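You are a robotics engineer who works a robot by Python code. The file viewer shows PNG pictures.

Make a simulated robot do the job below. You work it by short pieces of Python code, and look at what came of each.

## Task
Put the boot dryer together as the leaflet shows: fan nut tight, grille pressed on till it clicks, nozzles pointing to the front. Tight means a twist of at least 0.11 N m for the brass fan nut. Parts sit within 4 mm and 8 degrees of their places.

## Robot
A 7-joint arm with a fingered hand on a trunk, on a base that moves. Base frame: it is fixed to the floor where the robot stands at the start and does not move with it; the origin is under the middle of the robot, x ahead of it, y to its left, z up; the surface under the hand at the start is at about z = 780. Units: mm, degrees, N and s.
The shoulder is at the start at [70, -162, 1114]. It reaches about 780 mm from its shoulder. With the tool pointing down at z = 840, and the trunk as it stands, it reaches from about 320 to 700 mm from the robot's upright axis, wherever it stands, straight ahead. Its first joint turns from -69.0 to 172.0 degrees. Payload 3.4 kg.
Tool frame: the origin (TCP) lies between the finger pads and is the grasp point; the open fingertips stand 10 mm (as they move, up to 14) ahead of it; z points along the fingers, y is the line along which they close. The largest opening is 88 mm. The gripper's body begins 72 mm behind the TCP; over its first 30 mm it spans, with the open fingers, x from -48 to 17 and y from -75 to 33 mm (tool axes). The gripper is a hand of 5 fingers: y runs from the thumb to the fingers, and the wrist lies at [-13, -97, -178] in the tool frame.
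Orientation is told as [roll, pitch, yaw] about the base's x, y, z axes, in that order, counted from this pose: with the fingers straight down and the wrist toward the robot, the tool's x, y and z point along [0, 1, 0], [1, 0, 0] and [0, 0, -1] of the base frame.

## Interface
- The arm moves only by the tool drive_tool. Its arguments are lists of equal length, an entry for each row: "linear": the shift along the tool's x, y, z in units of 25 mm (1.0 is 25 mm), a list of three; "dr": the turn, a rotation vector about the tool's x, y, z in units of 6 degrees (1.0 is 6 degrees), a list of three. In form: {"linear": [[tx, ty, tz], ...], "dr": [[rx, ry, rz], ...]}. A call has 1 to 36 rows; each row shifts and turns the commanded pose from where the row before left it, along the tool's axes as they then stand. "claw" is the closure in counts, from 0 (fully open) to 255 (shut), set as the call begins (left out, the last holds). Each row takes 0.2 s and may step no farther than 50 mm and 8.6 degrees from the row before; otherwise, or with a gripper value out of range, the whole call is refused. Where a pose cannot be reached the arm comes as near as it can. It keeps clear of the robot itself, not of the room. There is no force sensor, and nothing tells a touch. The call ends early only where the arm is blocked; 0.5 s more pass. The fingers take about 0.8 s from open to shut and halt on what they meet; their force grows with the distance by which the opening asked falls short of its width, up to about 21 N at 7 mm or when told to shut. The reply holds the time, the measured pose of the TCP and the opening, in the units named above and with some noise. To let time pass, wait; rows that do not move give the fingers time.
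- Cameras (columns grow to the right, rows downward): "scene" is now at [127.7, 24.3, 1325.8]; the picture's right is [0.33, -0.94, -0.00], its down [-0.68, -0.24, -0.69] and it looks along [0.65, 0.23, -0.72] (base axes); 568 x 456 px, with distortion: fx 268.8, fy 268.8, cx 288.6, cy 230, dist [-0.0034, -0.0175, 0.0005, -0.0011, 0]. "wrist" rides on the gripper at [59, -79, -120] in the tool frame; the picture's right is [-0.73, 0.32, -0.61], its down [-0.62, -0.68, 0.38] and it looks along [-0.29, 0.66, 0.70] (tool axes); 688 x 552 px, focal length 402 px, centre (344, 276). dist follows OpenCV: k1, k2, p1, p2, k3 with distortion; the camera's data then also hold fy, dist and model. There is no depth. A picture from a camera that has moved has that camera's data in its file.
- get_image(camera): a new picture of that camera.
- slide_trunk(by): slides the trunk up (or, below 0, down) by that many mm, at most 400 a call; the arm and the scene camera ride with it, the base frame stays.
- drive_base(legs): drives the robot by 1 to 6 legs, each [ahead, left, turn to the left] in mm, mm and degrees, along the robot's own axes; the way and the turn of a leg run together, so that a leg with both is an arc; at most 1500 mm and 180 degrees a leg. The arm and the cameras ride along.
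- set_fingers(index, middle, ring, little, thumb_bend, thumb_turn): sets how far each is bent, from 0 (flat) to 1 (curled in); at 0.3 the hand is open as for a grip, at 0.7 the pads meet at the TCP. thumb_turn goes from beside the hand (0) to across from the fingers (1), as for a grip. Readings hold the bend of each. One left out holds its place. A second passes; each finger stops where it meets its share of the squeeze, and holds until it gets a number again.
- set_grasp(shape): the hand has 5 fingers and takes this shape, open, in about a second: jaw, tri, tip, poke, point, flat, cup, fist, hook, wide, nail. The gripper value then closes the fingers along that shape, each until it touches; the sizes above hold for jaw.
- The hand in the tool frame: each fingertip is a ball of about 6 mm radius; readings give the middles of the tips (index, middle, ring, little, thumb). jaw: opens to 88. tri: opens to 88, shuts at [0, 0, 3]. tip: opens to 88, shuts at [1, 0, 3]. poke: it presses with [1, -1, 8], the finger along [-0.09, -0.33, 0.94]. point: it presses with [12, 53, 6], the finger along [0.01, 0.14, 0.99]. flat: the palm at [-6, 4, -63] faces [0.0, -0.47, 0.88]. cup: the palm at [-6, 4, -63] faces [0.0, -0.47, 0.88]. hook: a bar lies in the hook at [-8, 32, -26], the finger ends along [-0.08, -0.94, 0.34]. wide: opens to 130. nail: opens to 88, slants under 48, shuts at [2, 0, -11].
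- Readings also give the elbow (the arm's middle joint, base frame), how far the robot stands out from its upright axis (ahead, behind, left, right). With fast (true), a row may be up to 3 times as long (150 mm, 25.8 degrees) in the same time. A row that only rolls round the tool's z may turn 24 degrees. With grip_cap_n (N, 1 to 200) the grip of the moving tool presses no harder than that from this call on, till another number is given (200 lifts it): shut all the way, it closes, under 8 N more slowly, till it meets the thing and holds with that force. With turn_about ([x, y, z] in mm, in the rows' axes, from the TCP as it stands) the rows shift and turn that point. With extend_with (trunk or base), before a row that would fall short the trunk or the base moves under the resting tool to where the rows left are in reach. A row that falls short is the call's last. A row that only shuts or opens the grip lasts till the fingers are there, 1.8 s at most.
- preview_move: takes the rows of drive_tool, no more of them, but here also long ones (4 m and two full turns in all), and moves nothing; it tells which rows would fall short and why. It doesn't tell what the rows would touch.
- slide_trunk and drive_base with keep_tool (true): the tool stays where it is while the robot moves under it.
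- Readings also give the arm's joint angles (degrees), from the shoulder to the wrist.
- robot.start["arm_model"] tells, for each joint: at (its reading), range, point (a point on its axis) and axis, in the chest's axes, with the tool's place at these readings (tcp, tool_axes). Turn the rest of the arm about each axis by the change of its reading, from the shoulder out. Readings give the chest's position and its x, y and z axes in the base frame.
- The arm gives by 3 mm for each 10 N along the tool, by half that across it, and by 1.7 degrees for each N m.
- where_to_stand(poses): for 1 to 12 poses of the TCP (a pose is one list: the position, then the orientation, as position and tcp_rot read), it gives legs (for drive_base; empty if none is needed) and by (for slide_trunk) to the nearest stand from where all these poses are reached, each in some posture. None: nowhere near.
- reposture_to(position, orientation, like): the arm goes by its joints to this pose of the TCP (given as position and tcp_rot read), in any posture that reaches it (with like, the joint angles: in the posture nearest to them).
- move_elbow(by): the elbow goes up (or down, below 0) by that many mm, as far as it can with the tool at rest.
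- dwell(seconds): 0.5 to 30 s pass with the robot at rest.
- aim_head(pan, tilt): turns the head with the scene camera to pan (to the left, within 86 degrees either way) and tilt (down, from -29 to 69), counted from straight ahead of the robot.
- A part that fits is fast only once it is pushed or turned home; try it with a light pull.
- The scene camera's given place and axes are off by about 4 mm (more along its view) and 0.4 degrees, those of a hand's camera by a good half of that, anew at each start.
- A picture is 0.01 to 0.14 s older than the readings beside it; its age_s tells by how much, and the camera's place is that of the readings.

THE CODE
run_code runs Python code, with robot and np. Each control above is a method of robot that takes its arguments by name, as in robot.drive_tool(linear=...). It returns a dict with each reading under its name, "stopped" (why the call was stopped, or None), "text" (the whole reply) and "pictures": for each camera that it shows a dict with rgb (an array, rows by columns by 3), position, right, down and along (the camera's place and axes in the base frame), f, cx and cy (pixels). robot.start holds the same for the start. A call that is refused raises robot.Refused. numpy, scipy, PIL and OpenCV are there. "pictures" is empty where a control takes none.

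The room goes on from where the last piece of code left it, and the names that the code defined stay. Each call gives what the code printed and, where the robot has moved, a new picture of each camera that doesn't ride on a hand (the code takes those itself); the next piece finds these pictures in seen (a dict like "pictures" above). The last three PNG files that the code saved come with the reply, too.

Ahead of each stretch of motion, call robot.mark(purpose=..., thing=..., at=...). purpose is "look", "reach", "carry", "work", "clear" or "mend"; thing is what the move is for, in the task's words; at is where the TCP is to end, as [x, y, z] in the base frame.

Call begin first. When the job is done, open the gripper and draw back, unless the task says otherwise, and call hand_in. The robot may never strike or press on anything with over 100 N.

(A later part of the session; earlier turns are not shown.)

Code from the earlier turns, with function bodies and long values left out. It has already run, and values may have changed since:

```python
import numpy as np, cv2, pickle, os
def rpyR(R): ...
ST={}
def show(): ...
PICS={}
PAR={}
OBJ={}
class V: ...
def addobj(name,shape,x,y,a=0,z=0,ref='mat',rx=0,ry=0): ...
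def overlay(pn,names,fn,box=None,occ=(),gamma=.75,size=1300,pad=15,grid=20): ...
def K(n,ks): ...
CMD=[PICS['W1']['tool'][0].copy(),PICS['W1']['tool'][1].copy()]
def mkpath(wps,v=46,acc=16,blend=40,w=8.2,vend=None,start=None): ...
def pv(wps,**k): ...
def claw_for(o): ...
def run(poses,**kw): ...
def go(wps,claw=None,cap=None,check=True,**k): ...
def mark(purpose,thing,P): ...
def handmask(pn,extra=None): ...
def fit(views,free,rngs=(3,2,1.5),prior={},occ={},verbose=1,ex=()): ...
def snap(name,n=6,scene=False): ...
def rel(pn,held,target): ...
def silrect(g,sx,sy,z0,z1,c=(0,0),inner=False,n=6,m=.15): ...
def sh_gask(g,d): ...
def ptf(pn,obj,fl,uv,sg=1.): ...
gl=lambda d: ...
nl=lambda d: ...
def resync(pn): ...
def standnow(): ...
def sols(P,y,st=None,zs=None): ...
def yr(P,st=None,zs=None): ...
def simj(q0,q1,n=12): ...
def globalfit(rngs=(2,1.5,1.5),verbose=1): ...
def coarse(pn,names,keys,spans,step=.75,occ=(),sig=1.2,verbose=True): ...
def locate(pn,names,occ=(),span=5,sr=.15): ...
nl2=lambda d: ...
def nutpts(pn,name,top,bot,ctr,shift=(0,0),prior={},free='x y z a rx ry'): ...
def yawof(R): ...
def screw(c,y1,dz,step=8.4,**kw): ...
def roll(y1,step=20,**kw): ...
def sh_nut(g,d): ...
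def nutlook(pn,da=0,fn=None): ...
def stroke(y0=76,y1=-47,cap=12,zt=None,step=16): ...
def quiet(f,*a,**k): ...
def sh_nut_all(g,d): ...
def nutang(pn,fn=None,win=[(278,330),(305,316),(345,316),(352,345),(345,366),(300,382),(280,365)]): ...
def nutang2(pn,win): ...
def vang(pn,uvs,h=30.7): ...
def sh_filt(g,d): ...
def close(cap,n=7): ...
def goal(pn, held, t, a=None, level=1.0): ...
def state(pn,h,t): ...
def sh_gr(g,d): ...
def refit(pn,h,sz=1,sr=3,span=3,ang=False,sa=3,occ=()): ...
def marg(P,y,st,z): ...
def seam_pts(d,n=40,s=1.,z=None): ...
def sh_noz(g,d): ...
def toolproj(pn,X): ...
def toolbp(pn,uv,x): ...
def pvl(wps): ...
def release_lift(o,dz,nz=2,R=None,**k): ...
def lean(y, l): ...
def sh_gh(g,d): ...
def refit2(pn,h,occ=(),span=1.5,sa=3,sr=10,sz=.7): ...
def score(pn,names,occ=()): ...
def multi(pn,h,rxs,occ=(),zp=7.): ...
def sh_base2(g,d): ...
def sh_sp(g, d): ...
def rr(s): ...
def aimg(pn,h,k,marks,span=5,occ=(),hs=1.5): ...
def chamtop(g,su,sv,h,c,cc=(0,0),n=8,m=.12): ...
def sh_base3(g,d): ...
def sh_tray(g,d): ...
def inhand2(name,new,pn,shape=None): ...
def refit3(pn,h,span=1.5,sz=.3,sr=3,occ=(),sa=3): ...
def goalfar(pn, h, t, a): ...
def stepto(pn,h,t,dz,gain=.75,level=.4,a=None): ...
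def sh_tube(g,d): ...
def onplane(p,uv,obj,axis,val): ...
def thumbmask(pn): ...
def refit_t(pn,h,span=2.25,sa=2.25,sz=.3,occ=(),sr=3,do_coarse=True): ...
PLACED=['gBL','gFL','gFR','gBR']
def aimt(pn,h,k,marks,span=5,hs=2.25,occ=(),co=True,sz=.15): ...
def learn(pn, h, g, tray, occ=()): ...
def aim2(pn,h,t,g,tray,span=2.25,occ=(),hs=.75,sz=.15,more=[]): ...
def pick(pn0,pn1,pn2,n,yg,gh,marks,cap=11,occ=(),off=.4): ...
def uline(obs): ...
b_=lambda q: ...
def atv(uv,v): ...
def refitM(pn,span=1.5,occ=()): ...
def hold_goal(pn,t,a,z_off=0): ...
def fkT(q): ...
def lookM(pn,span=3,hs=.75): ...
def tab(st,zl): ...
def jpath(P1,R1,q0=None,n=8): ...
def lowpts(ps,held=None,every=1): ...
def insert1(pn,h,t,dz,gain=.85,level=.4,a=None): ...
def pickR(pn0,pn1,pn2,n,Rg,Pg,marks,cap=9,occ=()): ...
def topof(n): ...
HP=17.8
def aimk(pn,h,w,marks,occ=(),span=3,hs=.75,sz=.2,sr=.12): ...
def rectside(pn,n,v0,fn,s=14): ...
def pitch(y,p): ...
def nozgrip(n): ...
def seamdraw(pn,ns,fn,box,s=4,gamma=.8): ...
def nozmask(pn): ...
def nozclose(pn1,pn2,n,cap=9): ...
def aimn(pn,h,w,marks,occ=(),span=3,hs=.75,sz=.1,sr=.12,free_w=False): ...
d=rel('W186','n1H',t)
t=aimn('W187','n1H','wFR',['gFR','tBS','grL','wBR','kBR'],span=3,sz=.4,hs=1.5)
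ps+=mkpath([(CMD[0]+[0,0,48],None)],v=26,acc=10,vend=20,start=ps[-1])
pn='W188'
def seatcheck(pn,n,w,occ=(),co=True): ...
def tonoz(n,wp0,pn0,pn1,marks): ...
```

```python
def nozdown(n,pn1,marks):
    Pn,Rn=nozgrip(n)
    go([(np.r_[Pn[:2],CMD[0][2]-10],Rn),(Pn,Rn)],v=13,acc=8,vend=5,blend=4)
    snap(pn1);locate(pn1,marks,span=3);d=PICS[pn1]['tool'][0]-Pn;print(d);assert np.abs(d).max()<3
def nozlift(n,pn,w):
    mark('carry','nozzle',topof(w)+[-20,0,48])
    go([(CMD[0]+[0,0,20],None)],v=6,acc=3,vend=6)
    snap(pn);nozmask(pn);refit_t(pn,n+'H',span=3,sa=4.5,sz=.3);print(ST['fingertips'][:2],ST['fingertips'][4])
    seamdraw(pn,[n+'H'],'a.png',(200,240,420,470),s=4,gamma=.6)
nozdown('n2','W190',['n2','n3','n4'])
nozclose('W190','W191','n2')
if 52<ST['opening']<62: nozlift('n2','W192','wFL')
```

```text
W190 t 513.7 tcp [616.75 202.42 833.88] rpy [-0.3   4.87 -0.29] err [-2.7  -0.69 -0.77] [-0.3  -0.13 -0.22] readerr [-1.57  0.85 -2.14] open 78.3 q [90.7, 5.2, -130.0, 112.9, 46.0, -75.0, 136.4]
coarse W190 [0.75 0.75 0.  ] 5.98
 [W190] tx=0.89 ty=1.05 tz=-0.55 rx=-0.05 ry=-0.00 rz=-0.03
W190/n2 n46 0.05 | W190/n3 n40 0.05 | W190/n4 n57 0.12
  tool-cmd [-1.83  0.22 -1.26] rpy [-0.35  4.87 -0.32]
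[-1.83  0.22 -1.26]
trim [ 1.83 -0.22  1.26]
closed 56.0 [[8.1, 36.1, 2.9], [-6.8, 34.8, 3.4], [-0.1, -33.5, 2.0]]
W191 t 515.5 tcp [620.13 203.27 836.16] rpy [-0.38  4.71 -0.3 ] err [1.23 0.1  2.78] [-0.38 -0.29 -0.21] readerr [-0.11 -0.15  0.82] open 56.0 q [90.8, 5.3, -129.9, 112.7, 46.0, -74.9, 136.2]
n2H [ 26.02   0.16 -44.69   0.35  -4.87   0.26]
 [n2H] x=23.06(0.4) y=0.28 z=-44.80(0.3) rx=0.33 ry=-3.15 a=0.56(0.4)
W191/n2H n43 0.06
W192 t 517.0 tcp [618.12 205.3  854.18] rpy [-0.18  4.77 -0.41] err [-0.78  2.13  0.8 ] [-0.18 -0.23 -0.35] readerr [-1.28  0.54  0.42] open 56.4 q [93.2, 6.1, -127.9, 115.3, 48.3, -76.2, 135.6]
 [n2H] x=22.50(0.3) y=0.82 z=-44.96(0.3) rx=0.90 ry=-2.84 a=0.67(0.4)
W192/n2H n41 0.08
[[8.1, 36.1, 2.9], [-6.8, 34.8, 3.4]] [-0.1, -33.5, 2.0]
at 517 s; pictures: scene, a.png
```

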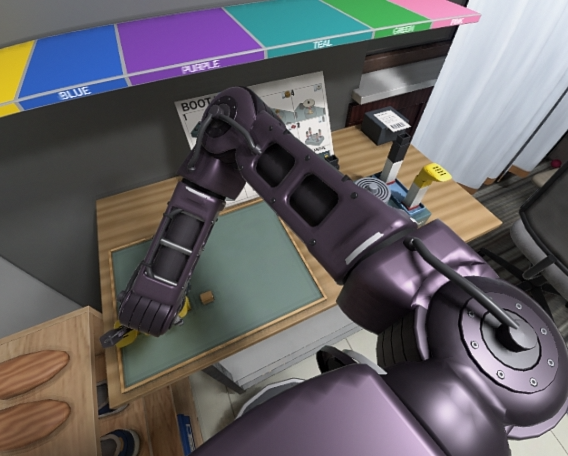

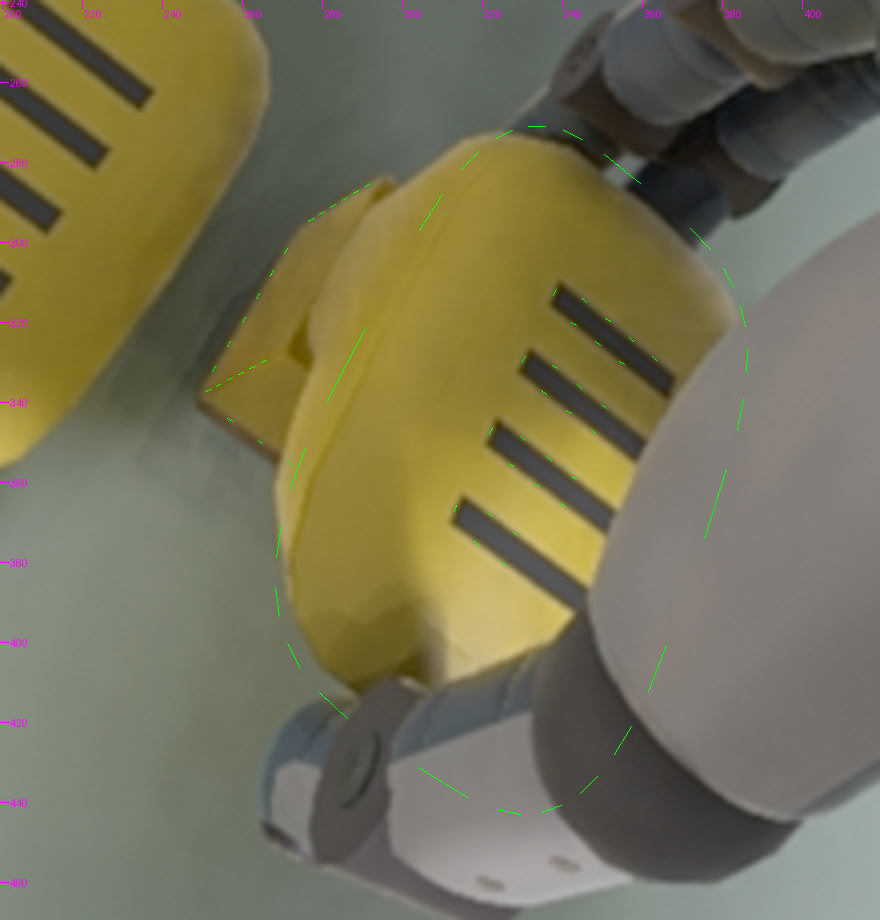

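```python
handmask('W192');locate('W192',['n3','n4'],span=3,occ=['n2H']);resync('W192')
t=topof('wFL');P,R=goalfar('W192','n2H',t+[0,0,HP+25],0);print(t,P,rpyR(R))
wp=[((625,190,890),None),((675,10,990),R),(P+[8,22,12],R),(P,R)]
kw=dict(v=42,acc=12,vend=9,blend=35)
r=pv(wp+[(P-[0,0,46],R)],**kw)
if 'every row' in r['text']:
    go(wp,**kw);snap('W193');pn='W193'
    t=aimn(pn,'n2H','wFL',['gFL','tAS','grL','wBL','kBL'],span=5.25,hs=1.5,sz=.3,free_w=True)
    overlay(pn,['n2H','wFL','gFL','tAS','wBL','kBL'],'a.png',box=(120,150,420,460))
```

```text
coarse W192 [ 0.   -0.75 -1.5 ] 6.1
 [W192] tx=-0.55(0.3) ty=-1.08 tz=-0.27(0.3) rx=-0.06 ry=-0.02 rz=0.05
W192/n3 n40 0.03 | W192/n4 n57 0.05
  tool-cmd [-1.23  0.98  0.61] rpy [-0.25  4.75 -0.36]
[ 643.   -221.99  922.66] [ 622.75 -221.86 1011.49] [-0.9   2.84 -0.69]
17 rows: every row is in reach
fingertips at the last pose, as now bent (base frame): [[689.0, -56.0, 962.0], [691.0, -71.0, 963.0], [657.0, -92.0, 1022.0], [658.0, -100.0, 1026.0], [622.0, -79.0, 967.0]]
W193 t 521.4 tcp [ 620.24 -221.51 1011.76] rpy [-1.29  2.42 -1.15] err [-2.52  0.35  0.27] [-0.4  -0.41 -0.44] readerr [-1.36  1.25  2.21] open 55.2 q [107.1, 110.9, -103.2, 134.7, 65.4, -69.4, 39.0]
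 [n2H] x=21.86 y=1.22 z=-45.09(0.3) rx=1.34 ry=-1.84 a=0.64(0.4)
W193/n2H n45 0.14
coarse W193 [ 0.   -0.75  1.5 ] 5.58
 [W193] tx=0.96 ty=-1.54 tz=0.22 rx=-0.13 ry=0.07 rz=0.30
W193/wFL n124 0.22 | W193/gFL n58 0.35 | W193/tAS n41 0.17 | W193/wBL n59 0.55 | W193/kBL n116 0.32
  tool-cmd [-1.39 -1.1   0.54] rpy [-1.42  2.49 -0.86]
 [wFL] x=-51.91 y=104.94 rx=0.20 ry=0.35 a=0.33
W193/wFL n123 0.21
  to target [  1.66   1.3  -43.36] tilt/yaw [-0.08  0.66 -0.2 ] tips
at 521 s; pictures: scene, a.png
```

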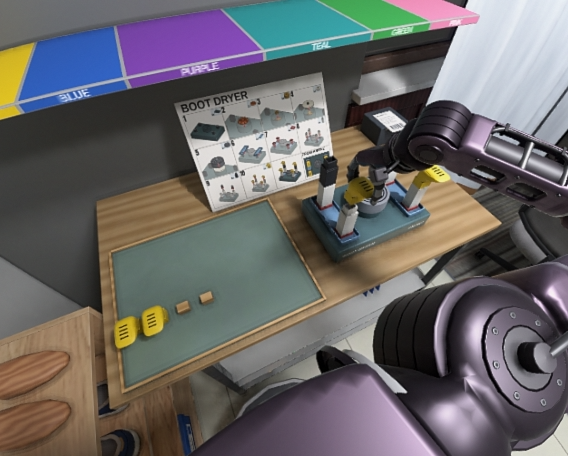

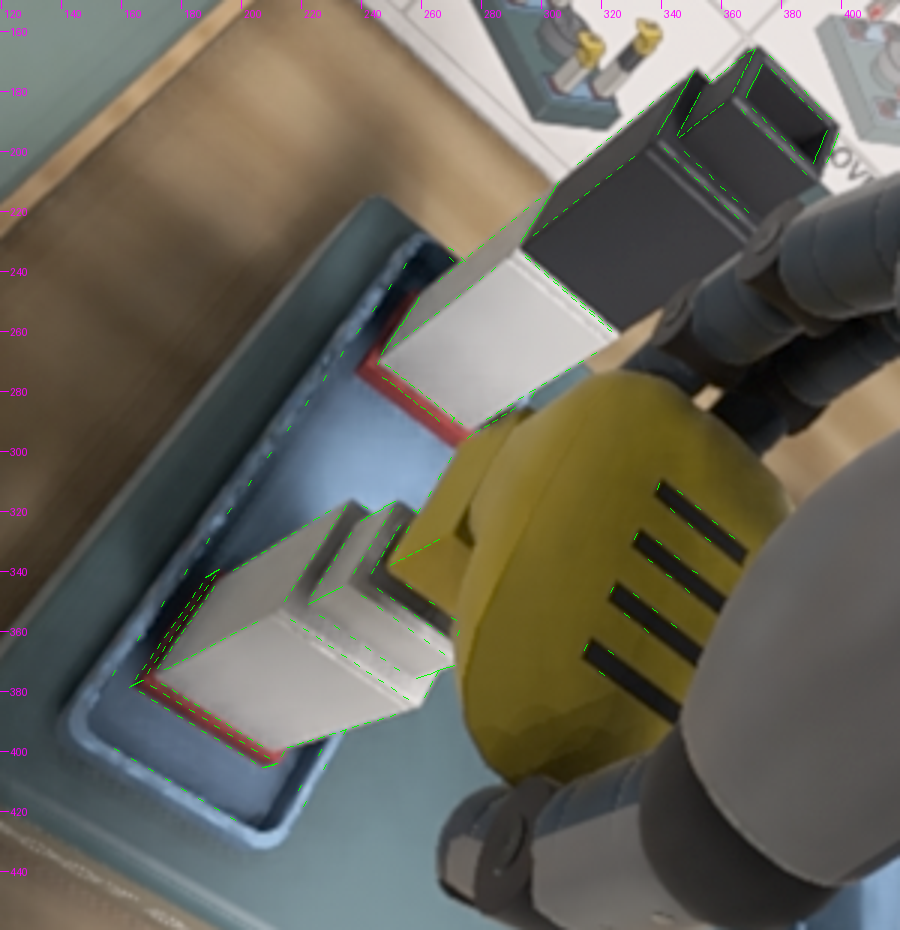

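```python
P,R=stepto('W193','n2H',t,HP+3,gain=.85,level=.7,a=.15)
go([(P+[0,0,6],R),(P,R)],v=9,acc=6,vend=3,blend=4)
snap('W194');t=aimn('W194','n2H','wFL',['gFL','tAS','grL','wBL','kBL'],span=2.25,sz=.3)
overlay('W194',['n2H','wFL','gFL','tAS'],'a.png',box=(130,260,400,450),occ=['wBL'])
```

```text
W194 t 522.7 tcp [ 621.97 -220.5   990.37] rpy [-0.8   2.24 -0.61] err [-1.83  0.43  1.6 ] [ 0.04 -0.15 -0.28] readerr [-0.71  0.52  1.93] open 55.5 q [105.1, 111.0, -107.2, 134.1, 61.7, -64.3, 40.1]
 [n2H] x=22.23(0.3) y=1.13 z=-45.29(0.3) rx=1.25 ry=-2.15 a=-0.38(0.4)
W194/n2H n46 0.12
coarse W194 [ 0.   -0.75  0.  ] 5.73
 [W194] tx=-0.06(0.3) ty=-0.91 tz=-0.50 rx=-0.19 ry=-0.01 rz=0.25
W194/wFL n77 0.23 | W194/gFL n61 0.26 | W194/tAS n41 0.39 | W194/grL n7 0.07 | W194/wBL n52 0.62 | W194/kBL n110 0.27
  tool-cmd [-1.59 -0.56  1.32] rpy [-0.99  2.23 -0.37]
  to target [  0.24  -0.59 -21.29] tilt/yaw [ 0.26  0.08 -0.73] tips
at 523 s; pictures: scene, a.png
```

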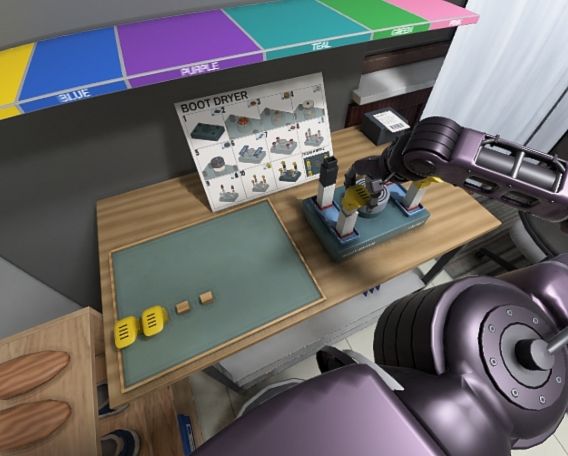

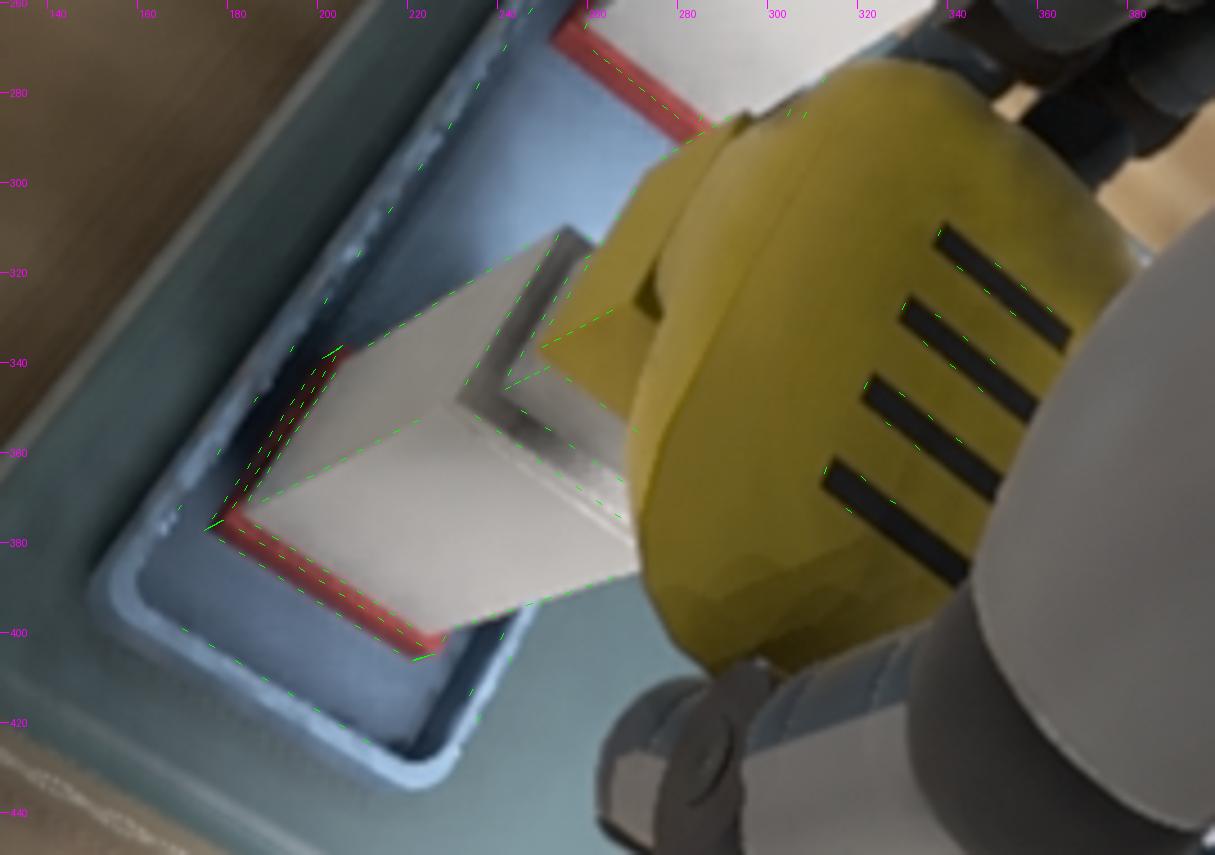

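```python
mk=['gFL','tAS','wBL','kBL']
insert1('W194','n2H',t,HP-4.5,gain=.75,level=.4,a=0)
snap('W195');t=aimn('W195','n2H','wFL',mk,span=2.25,sz=.3);pn='W195'
d=rel(pn,'n2H',t)
if d[2]>-14.7 and np.abs(d[:2]).max()<1.3:
    go([(CMD[0]+[d[0]*.4,d[1]*.4,d[2]-1.2],None)],v=6,acc=4,vend=2.5)
    snap('W196');t=aimn('W196','n2H','wFL',mk,span=3,sz=.3,hs=1.5);pn='W196'
overlay(pn,['n2H','wFL','gFL','tAS'],'a.png',box=(130,260,400,450),occ=['wBL'])
```

```text
W195 t 524.3 tcp [ 622.95 -221.26  982.76] rpy [-1.04  2.06  0.1 ] err [-1.01  0.27  2.  ] [-0.09 -0.3  -0.28] readerr [-2.4   1.2   1.73] open 56.3 q [104.3, 111.0, -108.8, 133.9, 60.0, -62.2, 40.1]
 [n2H] x=21.63(0.3) y=1.26 z=-45.38(0.3) rx=1.49 ry=-1.75 a=0.34(0.4)
W195/n2H n44 0.09
coarse W195 [-1.5   0.75 -0.75] 5.63
 [W195] tx=-0.97(0.3) ty=0.25 tz=-1.56 rx=-0.20 ry=0.00 rz=0.19
W195/wFL n66 0.15 | W195/gFL n63 0.36 | W195/tAS n41 0.41 | W195/wBL n52 0.55 | W195/kBL n110 0.25
  tool-cmd [-1.78  0.35  0.64] rpy [-1.24  2.06  0.29]
  to target [  0.75  -1.04 -12.6 ] tilt/yaw [0.26 0.31 0.64] tips 
W196 t 525.6 tcp [ 623.5  -220.33  971.2 ] rpy [-1.04  1.65  0.06] err [-0.75  1.63  4.24] [-0.09 -0.71 -0.32] readerr [-0.44  1.18  3.24] open 53.2 q [103.4, 110.7, -111.1, 133.4, 57.3, -59.7, 41.3]
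 [n2H] x=18.03 y=0.94 z=-45.24(0.3) rx=1.93 ry=2.76 a=-0.18(0.4)
W196/n2H n41 0.23
coarse W196 [ 0.   -0.75 -0.75] 5.57
 [W196] tx=0.98(0.4) ty=-0.34(0.3) tz=-1.63 rx=-0.29 ry=0.06 rz=0.06
W196/wFL n44 0.16 | W196/gFL n65 0.37 | W196/tAS n41 0.65 | W196/wBL n49 0.35 | W196/kBL n120 0.31
  tool-cmd [0.15 0.75 2.84] rpy [-1.33  1.71  0.11]
  to target [ 1.83 -0.57 -1.38] tilt/yaw [ 0.58  4.48 -0.09] tips
at 526 s; pictures: scene, a.png
```

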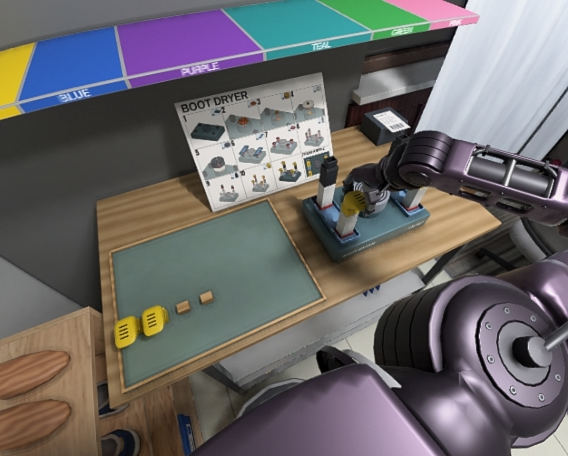

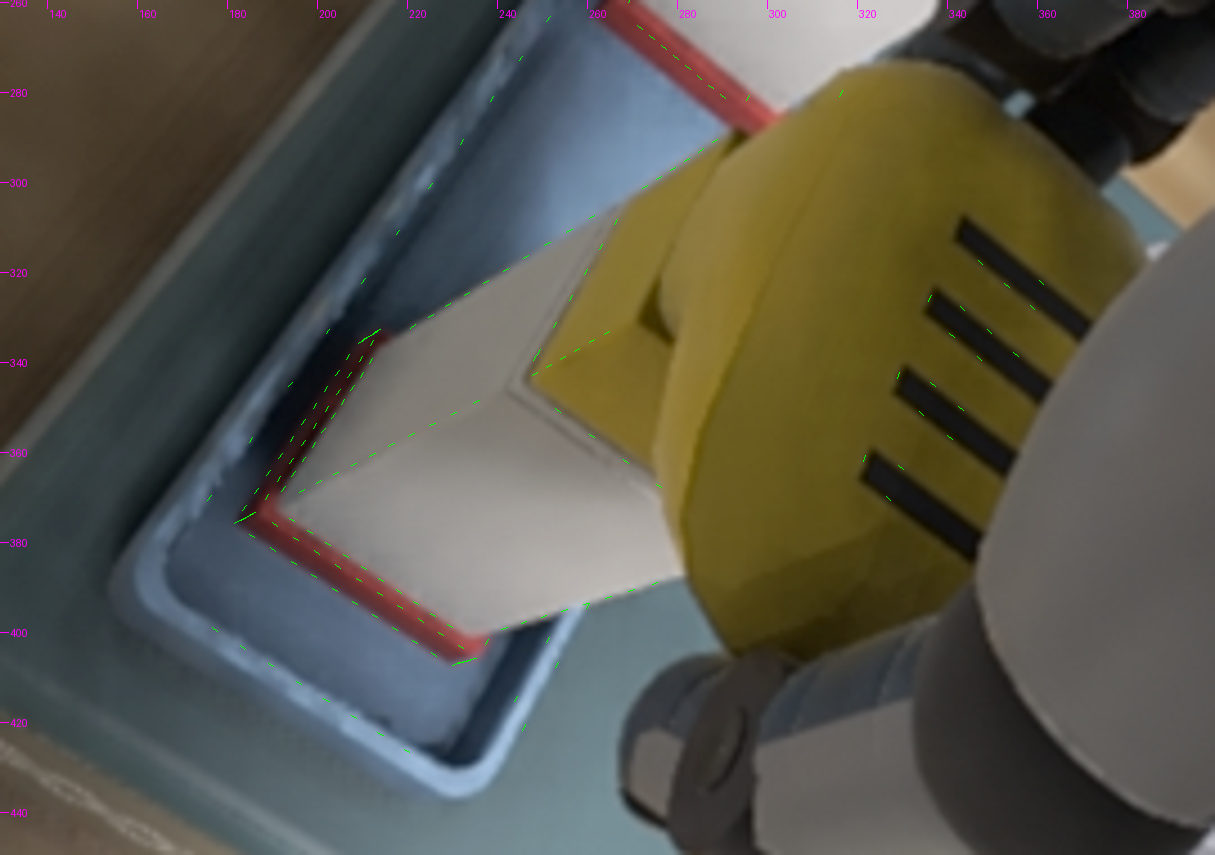

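```python
def nozrelease(n,w,pn,marks,occ=()):
    addobj(n,'Nz',0,0,0,PAR[OBJ[w]['shape']+'.h'],ref=w);PLACED.append(n)
    mark('clear','nozzle',CMD[0]+[0,0,48])
    ps=[(CMD[0]+[0,0,1.5],CMD[1].copy())]*3;ps+=mkpath([(CMD[0]+[0,0,48],None)],v=26,acc=10,vend=20,start=ps[-1])
    run(ps,claw=claw_for(78),grip_cap_n=200)
    snap(pn);handmask(pn);locate(pn,marks,occ=[n,w]+list(occ),span=3);resync(pn)
    seatcheck(pn,n,w,occ=occ)
    overlay(pn,[n,w]+marks,'b.png',box=(100,240,400,480),occ=occ)
def tonoz(n,wp0,pn0,marks):
    Pn,Rn=nozgrip(n)
    wp=wp0+[(Pn+[12,-18,58],Rn),(Pn+[-2,0,36],Rn)]
    kw=dict(v=46,acc=16,vend=10,blend=40)
    r=pv(wp+[(Pn,Rn)],**kw);assert 'every row' in r['text']
    mark('reach','nozzle',Pn)
    go(wp,**kw);snap(pn0);locate(pn0,marks,span=3.75);resync(pn0)
    d=CMD[0]-Pn;print('off',d)
    overlay(pn0,marks,'a.png',box=(0,0,688,552))
nozrelease('nFL','wFL','W197',['gFL','tAS','wBL','kBL'])
if abs(PAR['nFL.z']-74)<2.5:
    tonoz('n3',[((645,-120,1022),pitch(0,4)),((668,80,965),pitch(0,5))],'W198',['n3','n4'])
```

```text
W197 t 527.4 tcp [ 622.58 -221.22 1017.17] rpy [-1.12  2.04  0.04] err [-1.67  0.74  2.21] [-0.17 -0.32 -0.34] readerr [-1.63  1.77  1.24] open 78.6 q [104.3, 110.9, -100.3, 134.4, 67.0, -67.9, 37.7]
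coarse W197 [-1.5   0.    0.75] 5.79
 [W197] tx=-0.68(0.5) ty=-0.25(0.4) tz=-0.93 rx=-0.13 ry=-0.06 rz=0.13
W197/gFL n58 0.17 | W197/tAS n40 0.31 | W197/wBL n58 0.45 | W197/kBL n108 0.28
  tool-cmd [-2.09  0.37  1.5 ] rpy [-1.25  1.98  0.16]
 [nFL] x=-0.26(0.5) y=0.23 z=75.48(0.7) a=0.00(0.5) rx=0.44(0.3) ry=1.90(0.5) [wFL] x=-52.21 y=104.90 a=1.36(0.3) rx=0.03 ry=-0.67(0.3)
W197/nFL n58 0.16 | W197/wFL n50 0.07
16 rows: every row is in reach
fingertips at the last pose, as now bent (base frame): [[588.0, 411.0, 826.0], [591.0, 398.0, 825.0], [548.0, 374.0, 880.0], [550.0, 364.0, 885.0], [501.0, 384.0, 834.0]]
W198 t 531.5 tcp [620.41 258.34 869.04] rpy [ 0.01  4.88 -0.56] err [ 2.88  0.55 -1.6 ] [ 0.01 -0.12 -0.51] readerr [ 3.49  0.32 -2.84] open 78.6 q [93.0, -1.4, -124.2, 105.6, 54.7, -75.5, 131.8]
coarse W198 [ 0.75 -0.75 -0.75] 6.1
 [W198] tx=1.10(0.3) ty=-0.93(0.3) tz=-0.62(0.3) rx=-0.04 ry=-0.01 rz=-0.02
W198/n3 n58 0.11 | W198/n4 n40 0.08
  tool-cmd [ 3.98 -0.48 -2.17] rpy [-0.03  4.88 -0.58]
off [ 1.98 -0.48 33.83]
at 532 s; pictures: scene, b.png, a.png
```

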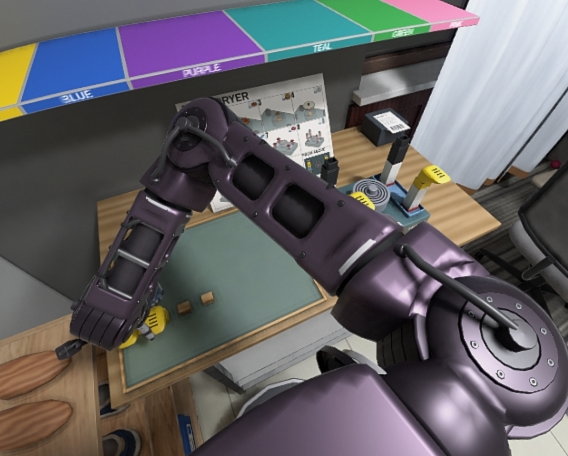

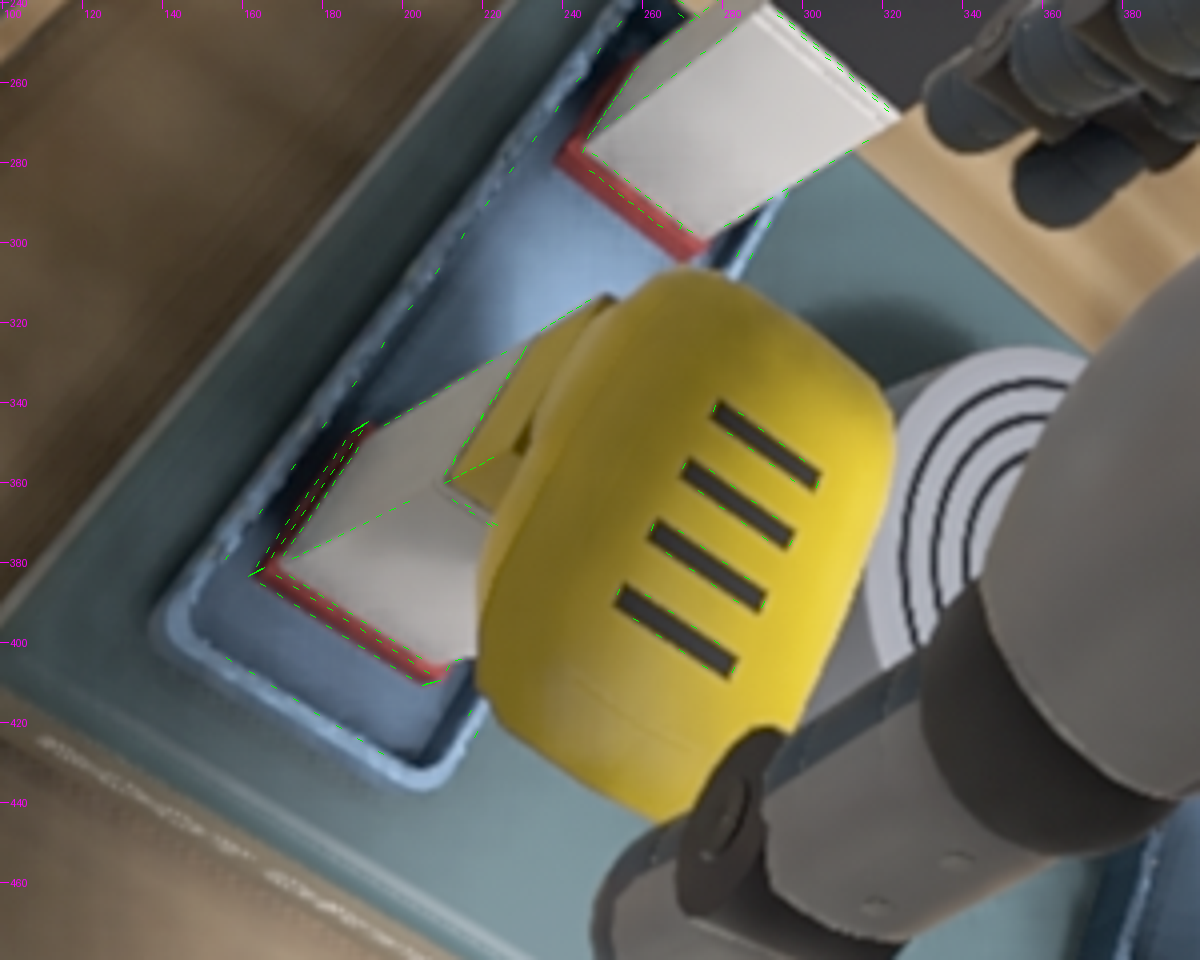

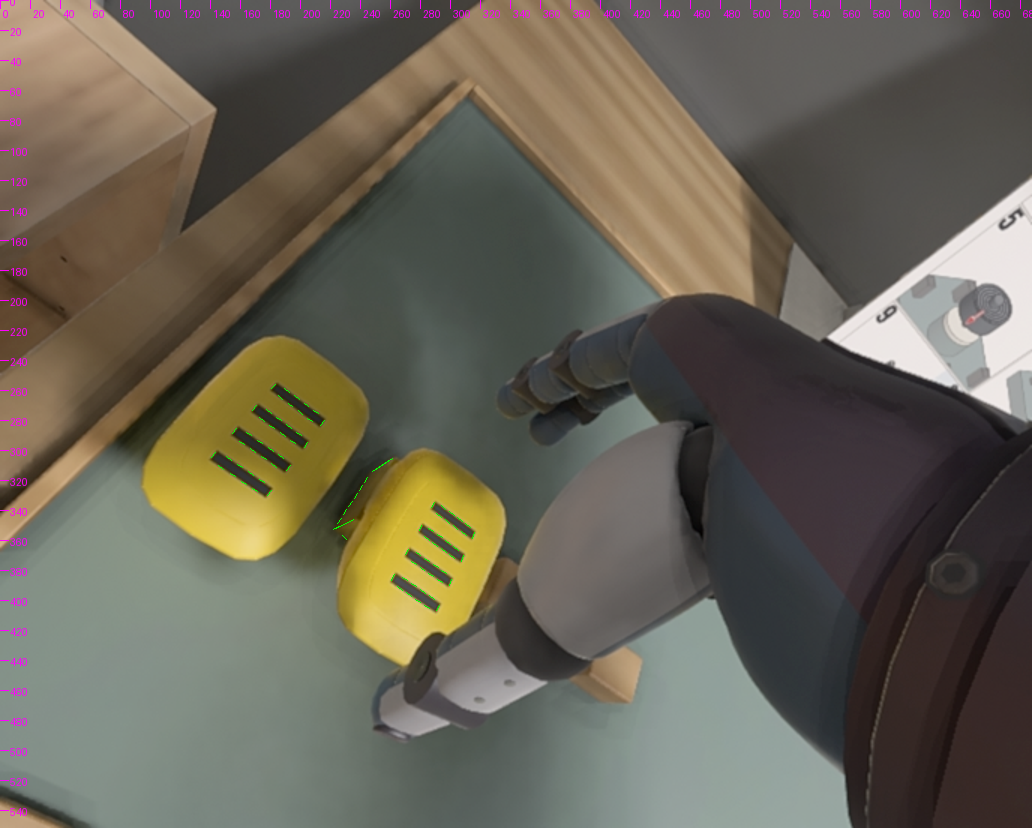

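```python
nozdown('n3','W199',['n3','n4'])
nozclose('W199','W200','n3')
if 52<ST['opening']<62: nozlift('n3','W201','kBR')
```

```text
W199 t 532.9 tcp [619.05 257.24 835.15] rpy [-0.09  4.87 -0.49] err [-0.48 -0.55  0.51] [-0.09 -0.13 -0.43] readerr [-0.16  0.71  0.26] open 78.6 q [86.9, -1.2, -124.2, 102.4, 49.9, -76.6, 130.9]
coarse W199 [ 0.75  0.   -1.5 ] 6.04
 [W199] tx=0.42(0.3) ty=0.40 tz=-0.17(0.3) rx=0.03 ry=0.02 rz=-0.09
W199/n3 n45 0.04 | W199/n4 n40 0.05
  tool-cmd [-0.2  -0.18  0.28] rpy [-0.05  4.9  -0.57]
[-0.2  -0.18  0.28]
trim [ 0.2   0.18 -0.28]
closed 57.5 [[8.0, 36.0, 2.8], [-7.5, 35.6, 3.3], [0.0, -34.6, 3.1]]
W200 t 535.2 tcp [619.24 257.14 835.47] rpy [-0.06  4.75 -0.53] err [-0.09 -0.47  0.55] [-0.06 -0.25 -0.48] readerr [0.21 0.75 0.38] open 57.5 q [87.0, -1.2, -124.2, 102.5, 49.8, -76.7, 131.1]
n3H [ 24.55   0.41 -46.35   0.05  -4.9    0.52]
 [n3H] x=23.80(0.3) y=0.57 z=-46.37(0.3) rx=0.02 ry=-2.98 a=1.38(0.3)
W200/n3H n45 0.05
W201 t 536.7 tcp [619.49 257.84 854.75] rpy [ 0.04  4.85 -0.46] err [ 0.17  0.24 -0.17] [ 0.04 -0.15 -0.42] readerr [-0.93  0.71  0.08] open 57.5 q [89.8, -1.0, -123.6, 104.6, 52.1, -76.9, 131.3]
 [n3H] x=22.75(0.5) y=0.67 z=-46.39(0.3) rx=-0.22 ry=-2.14(0.3) a=1.61(0.3)
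W201/n3H n47 0.05
[[8.0, 36.0, 2.8], [-7.5, 35.6, 3.3]] [-0.2, -32.9, 2.6]
at 537 s; pictures: scene, a.png
```

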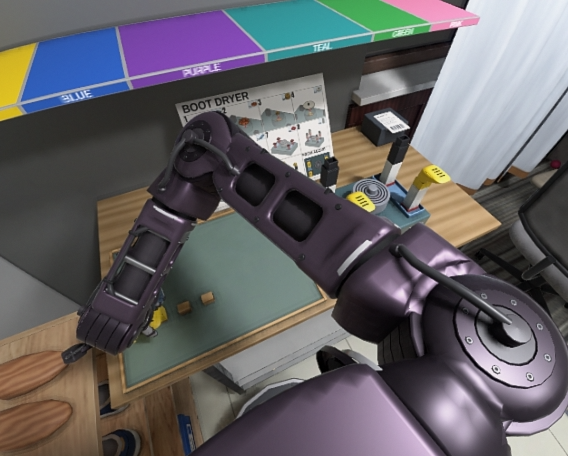

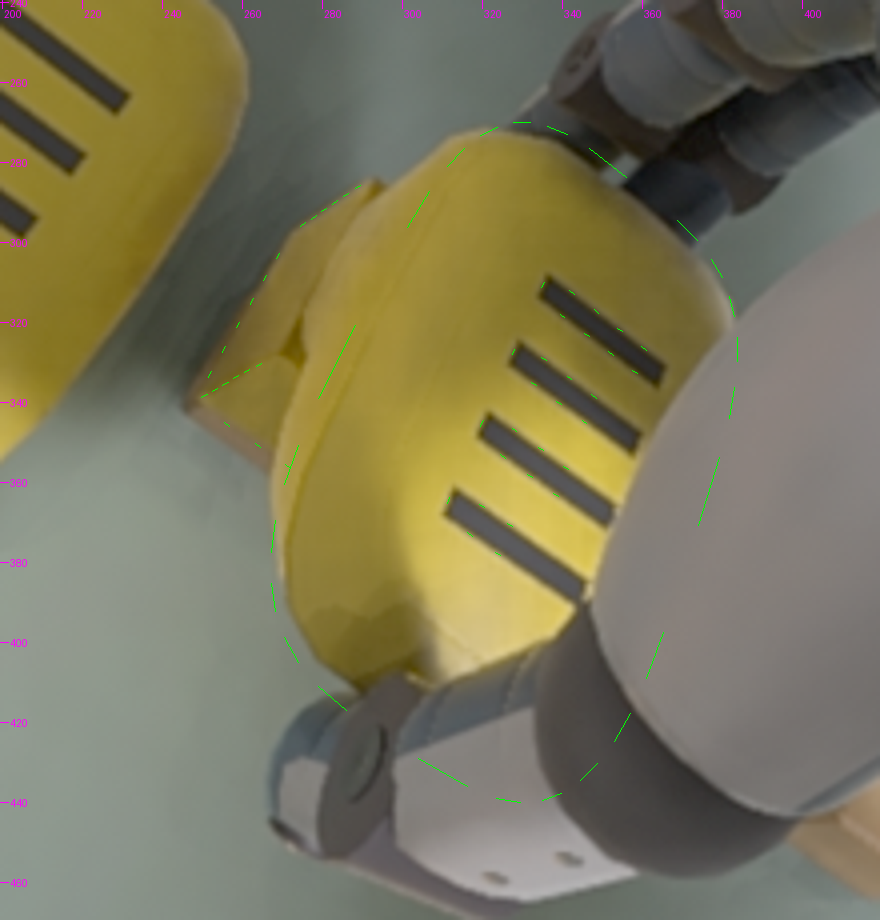

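```python
handmask('W201');locate('W201',['n4'],span=3,occ=['n3H']);resync('W201')
t=topof('kBR');P,R=goalfar('W201','n3H',t+[0,0,HP+25],0.2);print(t,P,rpyR(R))
wp=[((626,243,892),None),((700,40,1030),R),((722,-170,1082),R),(P+[0,20,12],R),(P,R)]
kw=dict(v=42,acc=12,vend=9,blend=35)
r=pv(wp+[(P-[0,0,46],R)],**kw)
if 'every row' in r['text']:
    go(wp,**kw);snap('W202');pn='W202';show()
    t=aimn(pn,'n3H','kBR',['wBR','gBR','tBS','grL'],span=5.25,hs=1.5,sz=.3,free_w=True,occ=['nFR','wFR'])
    overlay(pn,['n3H','kBR','wBR','gBR','tBS','grL','nFR'],'a.png',box=(0,150,420,552),occ=['wFR'])
```

```text
coarse W201 [-0.75  0.    0.  ] 6.34
 [W201] tx=-0.62(0.4) ty=-0.36(0.4) tz=0.54(0.6) rx=-0.00 ry=0.01 rz=-0.02
W201/n4 n40 0.04
  tool-cmd [-0.5  -0.15  0.35] rpy [ 0.03  4.87 -0.48]
[ 746.1  -431.79  976.9 ] [ 725.08 -432.13 1066.91] [ 0.22  2.14 -1.41]
24 rows: every row is in reach
fingertips at the last pose, as now bent (base frame): [[834.0, -237.0, 1020.0], [837.0, -252.0, 1020.0], [802.0, -274.0, 1078.0], [803.0, -284.0, 1082.0], [768.0, -259.0, 1022.0]]
W202 t 542.2 tcp [ 721.96 -432.33 1069.85] rpy [ 0.    2.   -1.77] err [-3.12 -0.2   2.95] [-0.22 -0.13 -0.36] readerr [-3.89  0.44  1.19] open 54.4 q [132.2, 94.8, -115.0, 69.6, 88.3, -70.7, -13.1]
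t 542.2 posT [ 721.19 -431.69 1068.1 ] rpyT [ 0.   2.  -1.7] open 54.4 
 q [132.2, 94.8, -115.0, 69.6, 88.3, -70.7, -13.1] elbT [ 389.85 -348.95 1187.9 ] chestT [ 223.16   97.44 1197.9 ] hd 11.299999999999999
 [n3H] x=20.97 y=2.00 z=-46.46(0.3) rx=2.21 ry=0.14 a=0.56(0.4)
W202/n3H n47 0.11
coarse W202 [-1.5   0.   -0.75] 5.78
 [W202] tx=-1.10(0.3) ty=-1.65 tz=0.11 rx=0.22 ry=0.00 rz=0.08
W202/kBR n107 0.40 | W202/wBR n58 0.20 | W202/gBR n57 0.61 | W202/tBS n36 0.47 | W202/grL n112 0.18
  tool-cmd [-4.15 -1.29  2.82] rpy [ 0.22  2.01 -1.69]
 [kBR] x=-0.40 y=0.17 rx=0.17 ry=0.85 a=-0.14(0.3)
W202/kBR n109 0.25
  to target [  6.18   0.07 -45.67] tilt/yaw [ 2.45  2.13 -1.12] tips
at 542 s; pictures: scene, a.png
```

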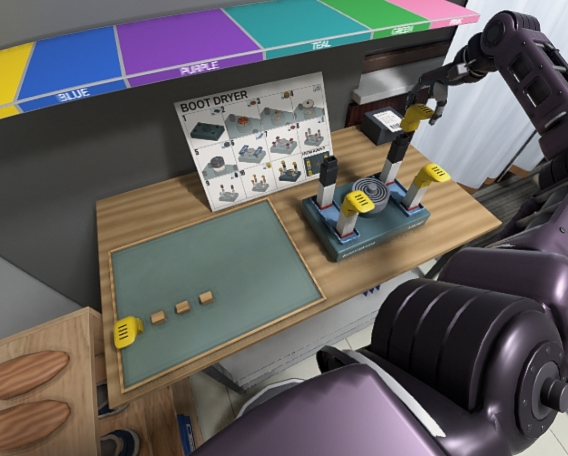

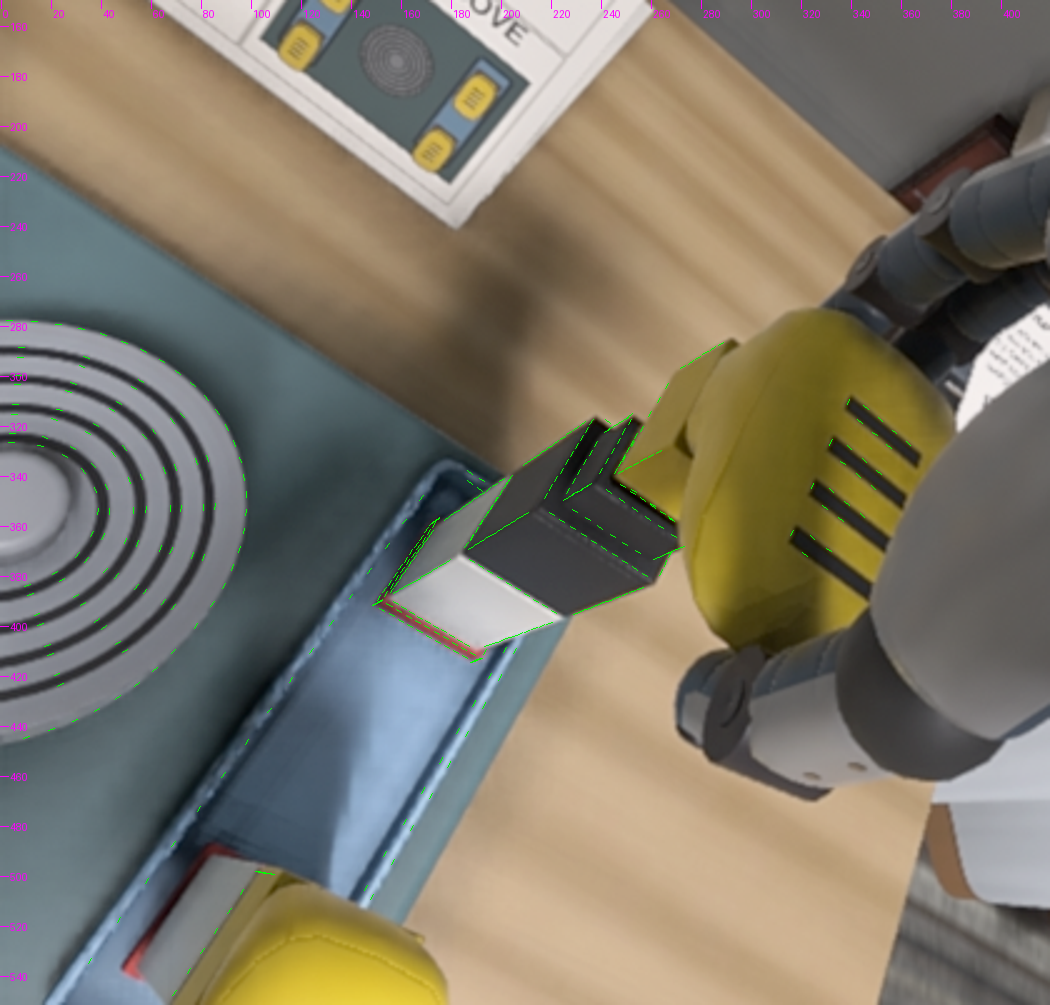

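```python
mk=['wBR','gBR','tBS','grL'];oc=['nFR','wFR']
P,R=stepto('W202','n3H',t,HP+3,gain=.9,level=.85,a=.1)
go([(P+[0,0,6],R),(P,R)],v=9,acc=6,vend=3,blend=4)
snap('W203');t=aimn('W203','n3H','kBR',mk,span=2.25,sz=.3,occ=oc,free_w=True)
overlay('W203',['n3H','kBR','wBR','gBR'],'a.png',box=(130,260,400,450))
```

```text
W203 t 543.7 tcp [ 725.91 -430.56 1045.09] rpy [-2.03 -0.21 -0.49] err [-3.29  0.24  3.65] [-0.18 -0.53 -0.3 ] readerr [-3.3   1.18  2.96] open 54.3 q [129.7, 96.9, -117.1, 73.0, 88.1, -63.7, -13.5]
 [n3H] x=21.01 y=1.92 z=-46.54(0.3) rx=2.20 ry=0.21 a=0.56(0.3)
W203/n3H n47 0.11
coarse W203 [-0.75  0.75  0.  ] 5.81
 [W203] tx=-0.56(0.3) ty=-0.97 tz=0.14 rx=0.25 ry=0.03 rz=-0.03
W203/kBR n76 0.24 | W203/wBR n59 0.24 | W203/gBR n61 0.45 | W203/tBS n34 0.62 | W203/grL n91 0.21
  tool-cmd [-3.94 -0.25  3.46] rpy [-1.78 -0.18 -0.52]
 [kBR] x=-0.42 y=0.18 rx=0.02 ry=0.86 a=-0.44(0.3)
W203/kBR n76 0.17
  to target [  0.07  -0.84 -21.5 ] tilt/yaw [0.42 0.03 0.03] tips
at 544 s; pictures: scene, a.png
```

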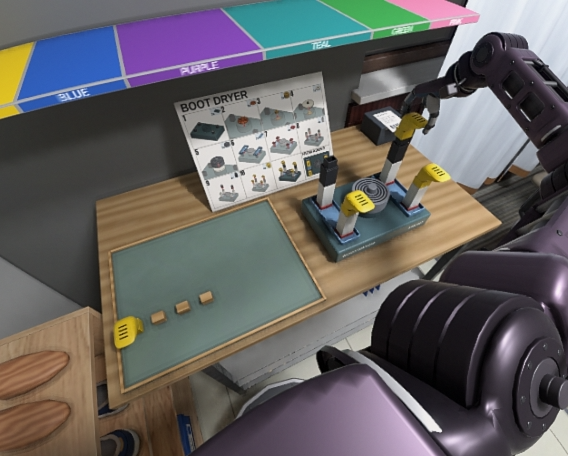

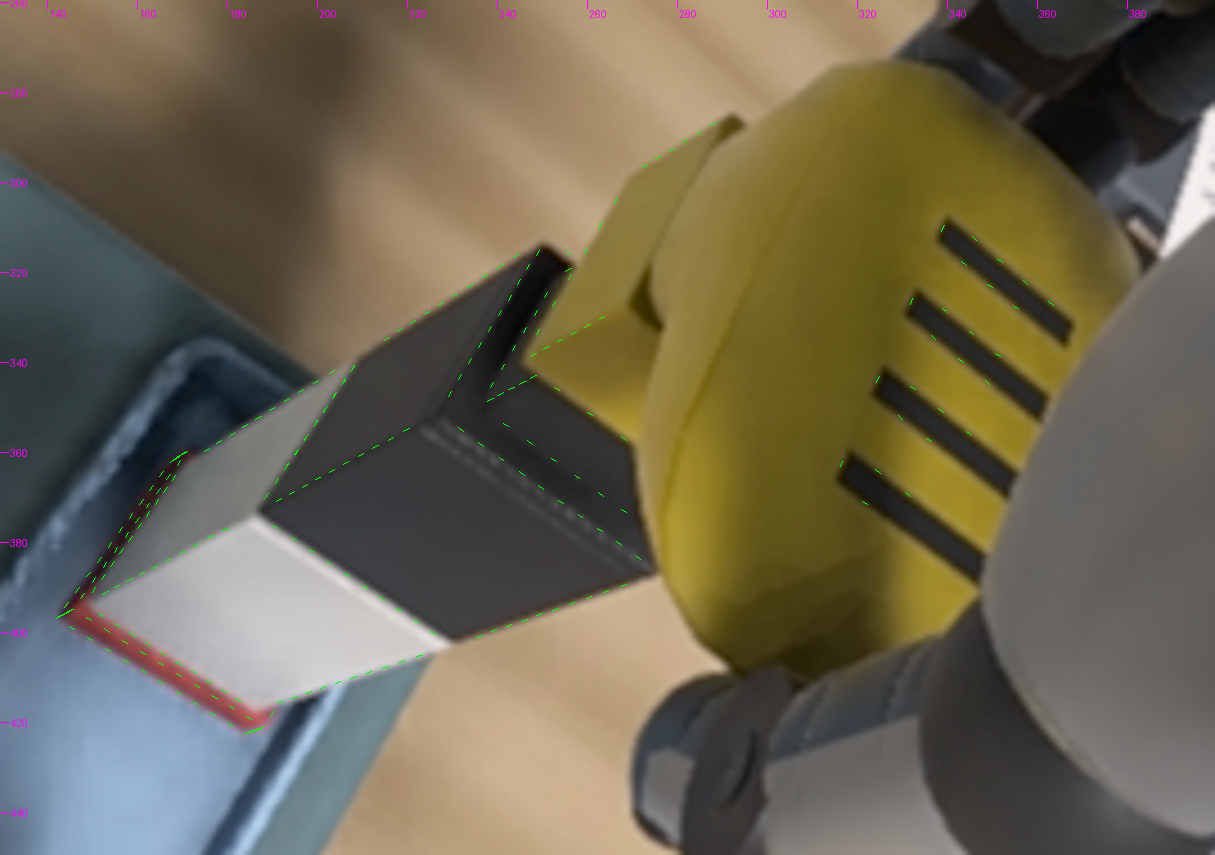

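```python
insert1('W203','n3H',t,HP-4.5,gain=.8,level=.3,a=0)
snap('W204');t=aimn('W204','n3H','kBR',mk,span=2.25,sz=.3,occ=oc);pn='W204'
d=rel(pn,'n3H',t)
if d[2]>-14.7 and np.abs(d[:2]).max()<1.3 and abs(PAR['n3H.ry']-.2)<1.5:
    go([(CMD[0]+[d[0]*.4,d[1]*.4,d[2]-.8],None)],v=6,acc=4,vend=2.5)
    snap('W205');t=aimn('W205','n3H','kBR',mk,span=3,sz=.3,hs=1.5,occ=oc);pn='W205'
overlay(pn,['n3H','kBR','wBR','gBR'],'a.png',box=(130,260,400,450))
```

```text
W204 t 545.3 tcp [ 724.11 -429.61 1035.04] rpy [-1.87 -0.17 -0.49] err [-5.14  1.75  1.8 ] [ 0.11 -0.47 -0.27] readerr [-4.4   2.08  2.36] open 52.3 q [128.9, 97.3, -117.9, 73.2, 88.5, -62.2, -13.6]
 [n3H] x=15.03 y=2.61 z=-46.47(0.3) rx=2.46 ry=6.57 a=2.29(0.4)
W204/n3H n46 0.19
coarse W204 [ 0.75 -0.75  0.  ] 5.8
 [W204] tx=2.17(0.3) ty=0.47(0.3) tz=-0.38(0.3) rx=-0.38 ry=0.26 rz=-0.03
W204/kBR n33 0.76 | W204/wBR n49 0.29 | W204/gBR n63 0.54 | W204/tBS n38 0.38 | W204/grL n92 0.30
  tool-cmd [-3.54  1.39  1.48] rpy [-2.24  0.09 -0.53]
  to target [  5.82  -2.29 -11.26] tilt/yaw [0.48 6.65 1.66] tips
at 545 s; pictures: scene, a.png
```

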